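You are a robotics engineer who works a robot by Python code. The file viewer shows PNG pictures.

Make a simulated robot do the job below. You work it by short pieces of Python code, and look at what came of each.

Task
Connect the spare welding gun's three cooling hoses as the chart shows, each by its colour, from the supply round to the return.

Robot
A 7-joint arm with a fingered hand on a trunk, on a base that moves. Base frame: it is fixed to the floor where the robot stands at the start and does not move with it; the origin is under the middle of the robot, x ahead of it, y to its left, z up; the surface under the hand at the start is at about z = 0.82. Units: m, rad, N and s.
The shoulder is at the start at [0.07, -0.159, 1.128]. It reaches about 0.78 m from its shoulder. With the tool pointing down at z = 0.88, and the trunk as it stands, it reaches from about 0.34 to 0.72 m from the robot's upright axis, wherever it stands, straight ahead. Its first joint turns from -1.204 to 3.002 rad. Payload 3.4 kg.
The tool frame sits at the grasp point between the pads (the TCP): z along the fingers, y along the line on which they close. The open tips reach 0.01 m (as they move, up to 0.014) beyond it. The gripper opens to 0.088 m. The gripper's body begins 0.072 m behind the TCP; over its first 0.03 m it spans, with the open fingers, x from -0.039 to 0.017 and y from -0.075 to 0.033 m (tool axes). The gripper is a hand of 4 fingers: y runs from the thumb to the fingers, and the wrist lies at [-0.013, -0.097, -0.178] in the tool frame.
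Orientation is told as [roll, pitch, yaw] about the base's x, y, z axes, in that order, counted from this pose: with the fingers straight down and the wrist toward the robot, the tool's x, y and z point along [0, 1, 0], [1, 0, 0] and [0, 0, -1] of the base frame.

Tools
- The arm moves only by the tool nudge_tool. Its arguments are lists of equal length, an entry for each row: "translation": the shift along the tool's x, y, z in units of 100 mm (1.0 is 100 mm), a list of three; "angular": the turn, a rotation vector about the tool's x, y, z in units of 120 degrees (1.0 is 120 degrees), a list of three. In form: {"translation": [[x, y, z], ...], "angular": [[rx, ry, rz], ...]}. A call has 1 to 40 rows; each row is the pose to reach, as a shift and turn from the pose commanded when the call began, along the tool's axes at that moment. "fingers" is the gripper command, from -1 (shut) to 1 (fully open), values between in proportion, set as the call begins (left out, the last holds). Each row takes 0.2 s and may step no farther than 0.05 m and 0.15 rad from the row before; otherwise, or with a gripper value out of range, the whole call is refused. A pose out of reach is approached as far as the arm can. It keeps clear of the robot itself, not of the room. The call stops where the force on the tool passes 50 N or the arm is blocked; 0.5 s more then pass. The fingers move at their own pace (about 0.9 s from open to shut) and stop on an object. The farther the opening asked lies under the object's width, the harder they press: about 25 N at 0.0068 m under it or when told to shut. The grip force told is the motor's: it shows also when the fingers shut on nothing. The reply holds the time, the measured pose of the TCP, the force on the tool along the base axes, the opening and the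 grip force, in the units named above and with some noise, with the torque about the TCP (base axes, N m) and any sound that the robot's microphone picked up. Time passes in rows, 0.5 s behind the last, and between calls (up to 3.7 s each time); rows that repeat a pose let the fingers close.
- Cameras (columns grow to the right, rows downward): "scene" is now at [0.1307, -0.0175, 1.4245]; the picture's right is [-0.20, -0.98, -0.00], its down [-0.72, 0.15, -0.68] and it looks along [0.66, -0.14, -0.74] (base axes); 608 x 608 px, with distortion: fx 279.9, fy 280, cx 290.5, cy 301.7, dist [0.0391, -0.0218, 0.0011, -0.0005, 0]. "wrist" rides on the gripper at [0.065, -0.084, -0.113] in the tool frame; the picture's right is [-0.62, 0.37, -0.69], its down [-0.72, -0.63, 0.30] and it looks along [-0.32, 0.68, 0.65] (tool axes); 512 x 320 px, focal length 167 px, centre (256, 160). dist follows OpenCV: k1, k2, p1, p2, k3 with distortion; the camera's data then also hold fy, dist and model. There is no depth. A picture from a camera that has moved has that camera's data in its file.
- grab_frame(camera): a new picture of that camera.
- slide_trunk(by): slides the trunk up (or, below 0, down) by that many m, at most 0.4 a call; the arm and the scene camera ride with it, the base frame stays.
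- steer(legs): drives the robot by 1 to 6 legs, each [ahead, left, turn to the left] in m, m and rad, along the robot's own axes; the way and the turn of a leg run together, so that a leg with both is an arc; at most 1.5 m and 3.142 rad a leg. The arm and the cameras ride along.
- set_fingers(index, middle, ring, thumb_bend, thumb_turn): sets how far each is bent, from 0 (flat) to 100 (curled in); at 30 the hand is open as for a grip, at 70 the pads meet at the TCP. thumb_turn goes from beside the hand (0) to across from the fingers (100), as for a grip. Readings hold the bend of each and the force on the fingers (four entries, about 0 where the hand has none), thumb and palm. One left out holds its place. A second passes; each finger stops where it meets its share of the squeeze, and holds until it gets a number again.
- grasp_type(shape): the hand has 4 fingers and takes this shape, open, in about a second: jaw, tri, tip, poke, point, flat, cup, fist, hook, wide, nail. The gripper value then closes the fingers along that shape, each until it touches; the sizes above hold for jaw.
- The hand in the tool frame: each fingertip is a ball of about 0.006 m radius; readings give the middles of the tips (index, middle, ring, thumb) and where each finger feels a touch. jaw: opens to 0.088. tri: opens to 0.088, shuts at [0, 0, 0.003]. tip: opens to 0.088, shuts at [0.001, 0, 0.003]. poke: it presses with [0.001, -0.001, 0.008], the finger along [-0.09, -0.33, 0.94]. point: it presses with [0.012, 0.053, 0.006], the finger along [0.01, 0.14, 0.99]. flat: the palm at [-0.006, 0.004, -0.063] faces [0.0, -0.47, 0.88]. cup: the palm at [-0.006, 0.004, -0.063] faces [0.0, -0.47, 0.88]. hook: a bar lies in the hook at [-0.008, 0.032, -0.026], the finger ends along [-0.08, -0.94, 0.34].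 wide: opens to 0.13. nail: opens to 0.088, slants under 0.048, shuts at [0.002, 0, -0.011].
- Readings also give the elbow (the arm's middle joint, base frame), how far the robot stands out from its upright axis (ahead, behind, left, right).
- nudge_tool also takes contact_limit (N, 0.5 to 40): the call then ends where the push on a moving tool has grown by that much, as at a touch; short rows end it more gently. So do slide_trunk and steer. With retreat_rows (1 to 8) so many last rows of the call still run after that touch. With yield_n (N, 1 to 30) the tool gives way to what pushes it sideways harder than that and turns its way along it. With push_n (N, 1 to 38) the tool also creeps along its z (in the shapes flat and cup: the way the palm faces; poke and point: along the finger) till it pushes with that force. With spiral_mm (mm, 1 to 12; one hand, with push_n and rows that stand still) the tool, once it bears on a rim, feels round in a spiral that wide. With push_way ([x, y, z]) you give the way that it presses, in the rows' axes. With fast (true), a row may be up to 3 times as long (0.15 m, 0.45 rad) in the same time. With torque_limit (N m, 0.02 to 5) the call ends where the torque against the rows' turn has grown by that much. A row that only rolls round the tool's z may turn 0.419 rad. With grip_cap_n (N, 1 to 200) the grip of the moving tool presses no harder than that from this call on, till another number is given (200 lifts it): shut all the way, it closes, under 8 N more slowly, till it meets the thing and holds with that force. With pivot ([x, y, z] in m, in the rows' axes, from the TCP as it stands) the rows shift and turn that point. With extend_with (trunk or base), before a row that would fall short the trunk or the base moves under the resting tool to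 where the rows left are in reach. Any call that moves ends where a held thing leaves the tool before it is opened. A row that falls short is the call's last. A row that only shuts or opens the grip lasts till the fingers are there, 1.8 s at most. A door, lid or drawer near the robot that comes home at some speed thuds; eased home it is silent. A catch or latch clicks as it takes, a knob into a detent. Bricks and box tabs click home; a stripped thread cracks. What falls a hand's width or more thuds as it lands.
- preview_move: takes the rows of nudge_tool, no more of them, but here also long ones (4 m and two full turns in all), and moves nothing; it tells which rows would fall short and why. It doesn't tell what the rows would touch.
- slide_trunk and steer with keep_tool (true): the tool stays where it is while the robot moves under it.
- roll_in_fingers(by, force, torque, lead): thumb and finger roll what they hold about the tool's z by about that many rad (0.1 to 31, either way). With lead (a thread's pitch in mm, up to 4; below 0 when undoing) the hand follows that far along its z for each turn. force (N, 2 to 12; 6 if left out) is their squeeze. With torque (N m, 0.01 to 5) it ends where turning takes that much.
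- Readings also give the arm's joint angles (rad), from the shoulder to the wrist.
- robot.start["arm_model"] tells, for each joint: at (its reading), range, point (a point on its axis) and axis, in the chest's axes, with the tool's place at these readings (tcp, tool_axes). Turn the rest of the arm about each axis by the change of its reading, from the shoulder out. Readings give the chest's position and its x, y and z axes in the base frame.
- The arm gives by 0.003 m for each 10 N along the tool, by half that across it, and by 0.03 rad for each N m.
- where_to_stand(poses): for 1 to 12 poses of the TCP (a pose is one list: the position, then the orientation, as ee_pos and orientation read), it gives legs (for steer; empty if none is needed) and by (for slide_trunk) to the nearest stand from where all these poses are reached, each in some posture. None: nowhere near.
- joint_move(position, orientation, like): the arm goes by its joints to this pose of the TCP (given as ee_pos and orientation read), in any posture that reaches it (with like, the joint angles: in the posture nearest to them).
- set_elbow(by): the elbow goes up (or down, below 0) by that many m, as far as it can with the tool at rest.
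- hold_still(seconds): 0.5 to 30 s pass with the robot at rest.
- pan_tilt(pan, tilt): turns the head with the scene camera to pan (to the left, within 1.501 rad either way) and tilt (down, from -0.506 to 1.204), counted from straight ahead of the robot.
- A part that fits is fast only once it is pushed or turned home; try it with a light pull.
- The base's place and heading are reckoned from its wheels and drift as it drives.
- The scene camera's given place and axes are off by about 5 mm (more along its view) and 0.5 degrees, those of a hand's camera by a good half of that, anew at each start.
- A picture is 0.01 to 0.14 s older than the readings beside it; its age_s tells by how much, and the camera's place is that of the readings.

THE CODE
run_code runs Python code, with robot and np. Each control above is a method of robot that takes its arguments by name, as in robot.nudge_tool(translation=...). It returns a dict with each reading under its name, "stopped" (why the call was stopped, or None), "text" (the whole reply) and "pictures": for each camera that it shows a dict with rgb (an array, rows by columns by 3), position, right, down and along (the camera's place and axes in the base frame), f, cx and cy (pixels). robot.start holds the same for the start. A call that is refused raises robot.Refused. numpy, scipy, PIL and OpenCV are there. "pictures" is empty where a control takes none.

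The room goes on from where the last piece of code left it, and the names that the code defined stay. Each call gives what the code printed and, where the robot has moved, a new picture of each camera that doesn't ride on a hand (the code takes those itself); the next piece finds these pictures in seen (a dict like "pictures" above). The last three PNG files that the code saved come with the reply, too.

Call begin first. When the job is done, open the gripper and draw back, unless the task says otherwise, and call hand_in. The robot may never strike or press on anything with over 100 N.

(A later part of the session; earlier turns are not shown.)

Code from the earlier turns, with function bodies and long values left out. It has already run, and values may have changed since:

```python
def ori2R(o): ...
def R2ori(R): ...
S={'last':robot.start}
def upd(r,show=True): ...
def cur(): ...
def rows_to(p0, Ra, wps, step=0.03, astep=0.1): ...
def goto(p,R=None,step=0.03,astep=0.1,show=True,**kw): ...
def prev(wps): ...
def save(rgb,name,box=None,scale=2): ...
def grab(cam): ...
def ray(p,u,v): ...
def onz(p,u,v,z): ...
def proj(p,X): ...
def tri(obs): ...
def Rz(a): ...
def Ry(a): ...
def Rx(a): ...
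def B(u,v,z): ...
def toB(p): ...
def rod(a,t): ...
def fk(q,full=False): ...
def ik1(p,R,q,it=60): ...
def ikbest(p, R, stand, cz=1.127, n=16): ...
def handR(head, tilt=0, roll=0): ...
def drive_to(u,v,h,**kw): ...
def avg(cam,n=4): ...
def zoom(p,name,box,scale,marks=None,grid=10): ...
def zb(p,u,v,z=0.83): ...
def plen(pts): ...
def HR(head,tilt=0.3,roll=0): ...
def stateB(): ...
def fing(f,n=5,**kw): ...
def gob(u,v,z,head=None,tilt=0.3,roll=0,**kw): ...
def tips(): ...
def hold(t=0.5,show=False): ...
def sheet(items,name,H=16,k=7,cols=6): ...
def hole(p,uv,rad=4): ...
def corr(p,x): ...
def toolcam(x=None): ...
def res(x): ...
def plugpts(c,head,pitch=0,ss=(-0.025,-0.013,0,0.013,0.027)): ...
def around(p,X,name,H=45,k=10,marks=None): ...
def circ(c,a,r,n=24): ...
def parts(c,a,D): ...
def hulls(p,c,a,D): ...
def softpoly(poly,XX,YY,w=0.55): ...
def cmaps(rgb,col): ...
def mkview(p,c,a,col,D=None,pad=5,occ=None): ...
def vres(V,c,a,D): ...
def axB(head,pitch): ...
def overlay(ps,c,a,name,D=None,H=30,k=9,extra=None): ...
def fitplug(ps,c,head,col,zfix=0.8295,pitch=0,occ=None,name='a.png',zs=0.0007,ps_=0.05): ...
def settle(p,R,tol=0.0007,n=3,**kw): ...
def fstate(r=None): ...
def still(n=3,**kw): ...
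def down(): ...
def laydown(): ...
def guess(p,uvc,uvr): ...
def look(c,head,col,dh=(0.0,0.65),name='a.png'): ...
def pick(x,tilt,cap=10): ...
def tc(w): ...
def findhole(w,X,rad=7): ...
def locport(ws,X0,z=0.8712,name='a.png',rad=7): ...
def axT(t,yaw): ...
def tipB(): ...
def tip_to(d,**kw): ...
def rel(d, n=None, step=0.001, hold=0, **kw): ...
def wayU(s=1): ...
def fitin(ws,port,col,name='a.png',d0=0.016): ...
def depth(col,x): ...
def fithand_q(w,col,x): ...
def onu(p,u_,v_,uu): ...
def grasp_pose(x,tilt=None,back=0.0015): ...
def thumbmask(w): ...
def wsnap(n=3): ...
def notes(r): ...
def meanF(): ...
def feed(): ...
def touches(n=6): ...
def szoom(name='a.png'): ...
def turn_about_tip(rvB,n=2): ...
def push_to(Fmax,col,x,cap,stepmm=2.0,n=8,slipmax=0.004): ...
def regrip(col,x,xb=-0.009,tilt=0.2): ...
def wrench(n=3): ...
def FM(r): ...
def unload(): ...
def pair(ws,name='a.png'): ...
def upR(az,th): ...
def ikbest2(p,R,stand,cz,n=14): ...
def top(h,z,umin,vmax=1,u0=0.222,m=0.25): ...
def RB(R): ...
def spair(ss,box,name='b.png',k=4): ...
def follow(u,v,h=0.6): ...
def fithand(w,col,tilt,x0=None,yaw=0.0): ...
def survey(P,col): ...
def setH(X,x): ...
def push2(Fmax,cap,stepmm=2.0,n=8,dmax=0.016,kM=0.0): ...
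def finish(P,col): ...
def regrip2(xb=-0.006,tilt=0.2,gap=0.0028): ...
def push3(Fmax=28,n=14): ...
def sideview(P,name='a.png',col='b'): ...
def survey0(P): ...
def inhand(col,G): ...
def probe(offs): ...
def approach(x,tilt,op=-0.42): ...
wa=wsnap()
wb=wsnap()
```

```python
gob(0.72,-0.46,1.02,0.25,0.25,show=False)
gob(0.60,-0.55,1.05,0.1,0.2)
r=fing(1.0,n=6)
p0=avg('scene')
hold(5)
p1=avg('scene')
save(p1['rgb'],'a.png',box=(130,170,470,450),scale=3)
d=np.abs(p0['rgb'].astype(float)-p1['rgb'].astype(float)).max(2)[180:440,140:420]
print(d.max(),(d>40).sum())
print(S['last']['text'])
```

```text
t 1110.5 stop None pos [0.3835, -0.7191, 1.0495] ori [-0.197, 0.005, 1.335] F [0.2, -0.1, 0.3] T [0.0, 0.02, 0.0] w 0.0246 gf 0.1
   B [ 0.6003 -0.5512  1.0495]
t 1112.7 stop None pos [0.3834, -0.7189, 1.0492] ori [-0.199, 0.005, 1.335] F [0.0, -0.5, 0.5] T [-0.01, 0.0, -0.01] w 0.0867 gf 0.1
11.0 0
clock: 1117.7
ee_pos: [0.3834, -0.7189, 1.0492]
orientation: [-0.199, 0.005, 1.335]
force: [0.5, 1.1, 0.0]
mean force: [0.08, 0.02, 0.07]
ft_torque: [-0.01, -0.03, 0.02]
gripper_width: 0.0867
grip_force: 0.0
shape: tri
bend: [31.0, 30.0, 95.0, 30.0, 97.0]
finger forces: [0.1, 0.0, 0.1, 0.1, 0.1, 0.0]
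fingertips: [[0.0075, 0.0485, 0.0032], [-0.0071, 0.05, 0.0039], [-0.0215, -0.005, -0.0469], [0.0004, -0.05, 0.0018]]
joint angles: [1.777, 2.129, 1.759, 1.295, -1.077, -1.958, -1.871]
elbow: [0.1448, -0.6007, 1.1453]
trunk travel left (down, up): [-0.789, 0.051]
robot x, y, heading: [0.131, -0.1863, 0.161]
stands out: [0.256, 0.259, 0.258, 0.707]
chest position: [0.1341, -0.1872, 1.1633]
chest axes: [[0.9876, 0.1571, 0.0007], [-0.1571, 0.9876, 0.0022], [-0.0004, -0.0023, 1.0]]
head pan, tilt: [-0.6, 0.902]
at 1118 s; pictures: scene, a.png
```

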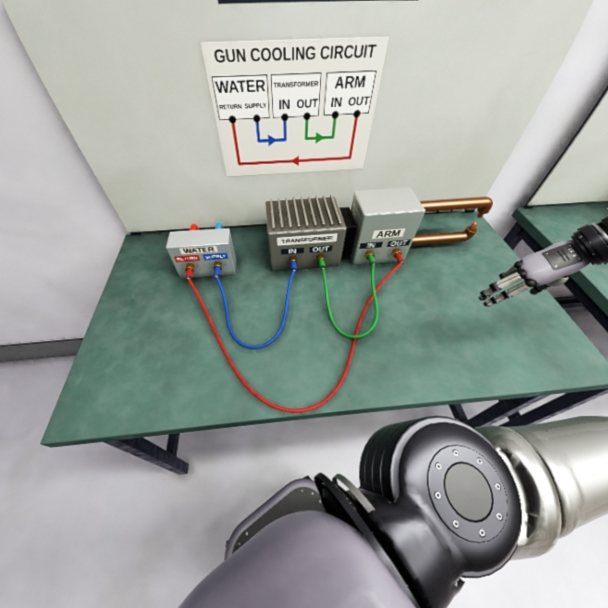

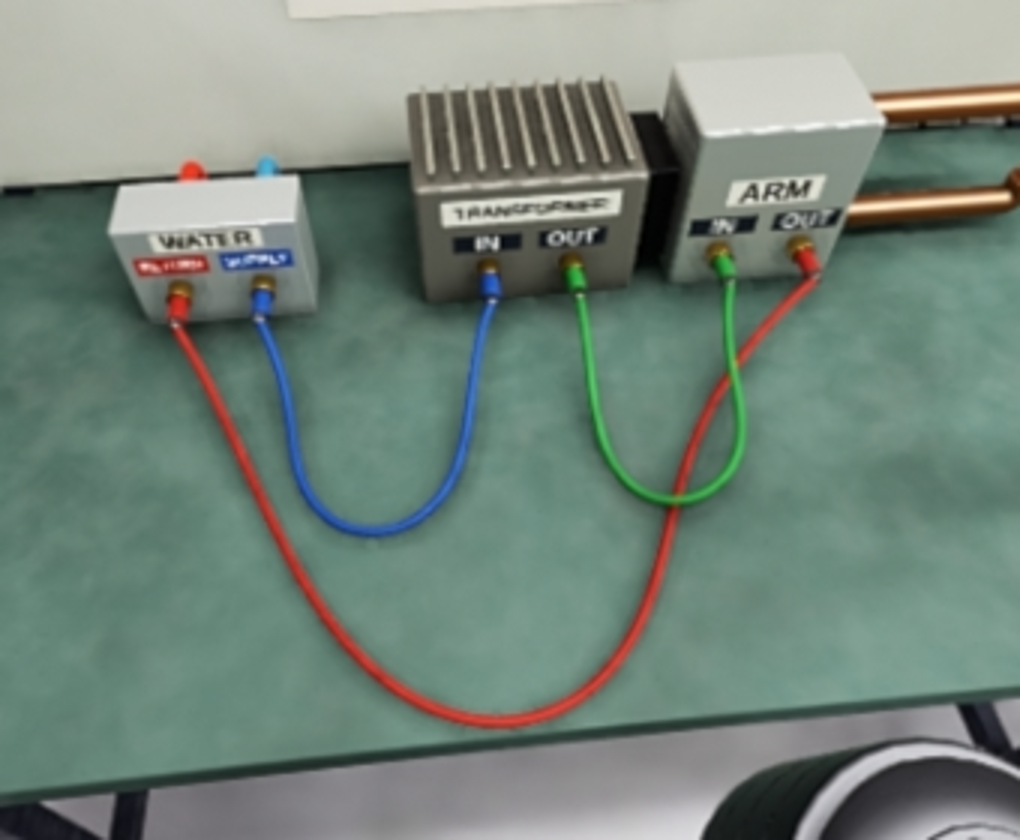

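Request:
hand_in()

```text
Handed in.
```

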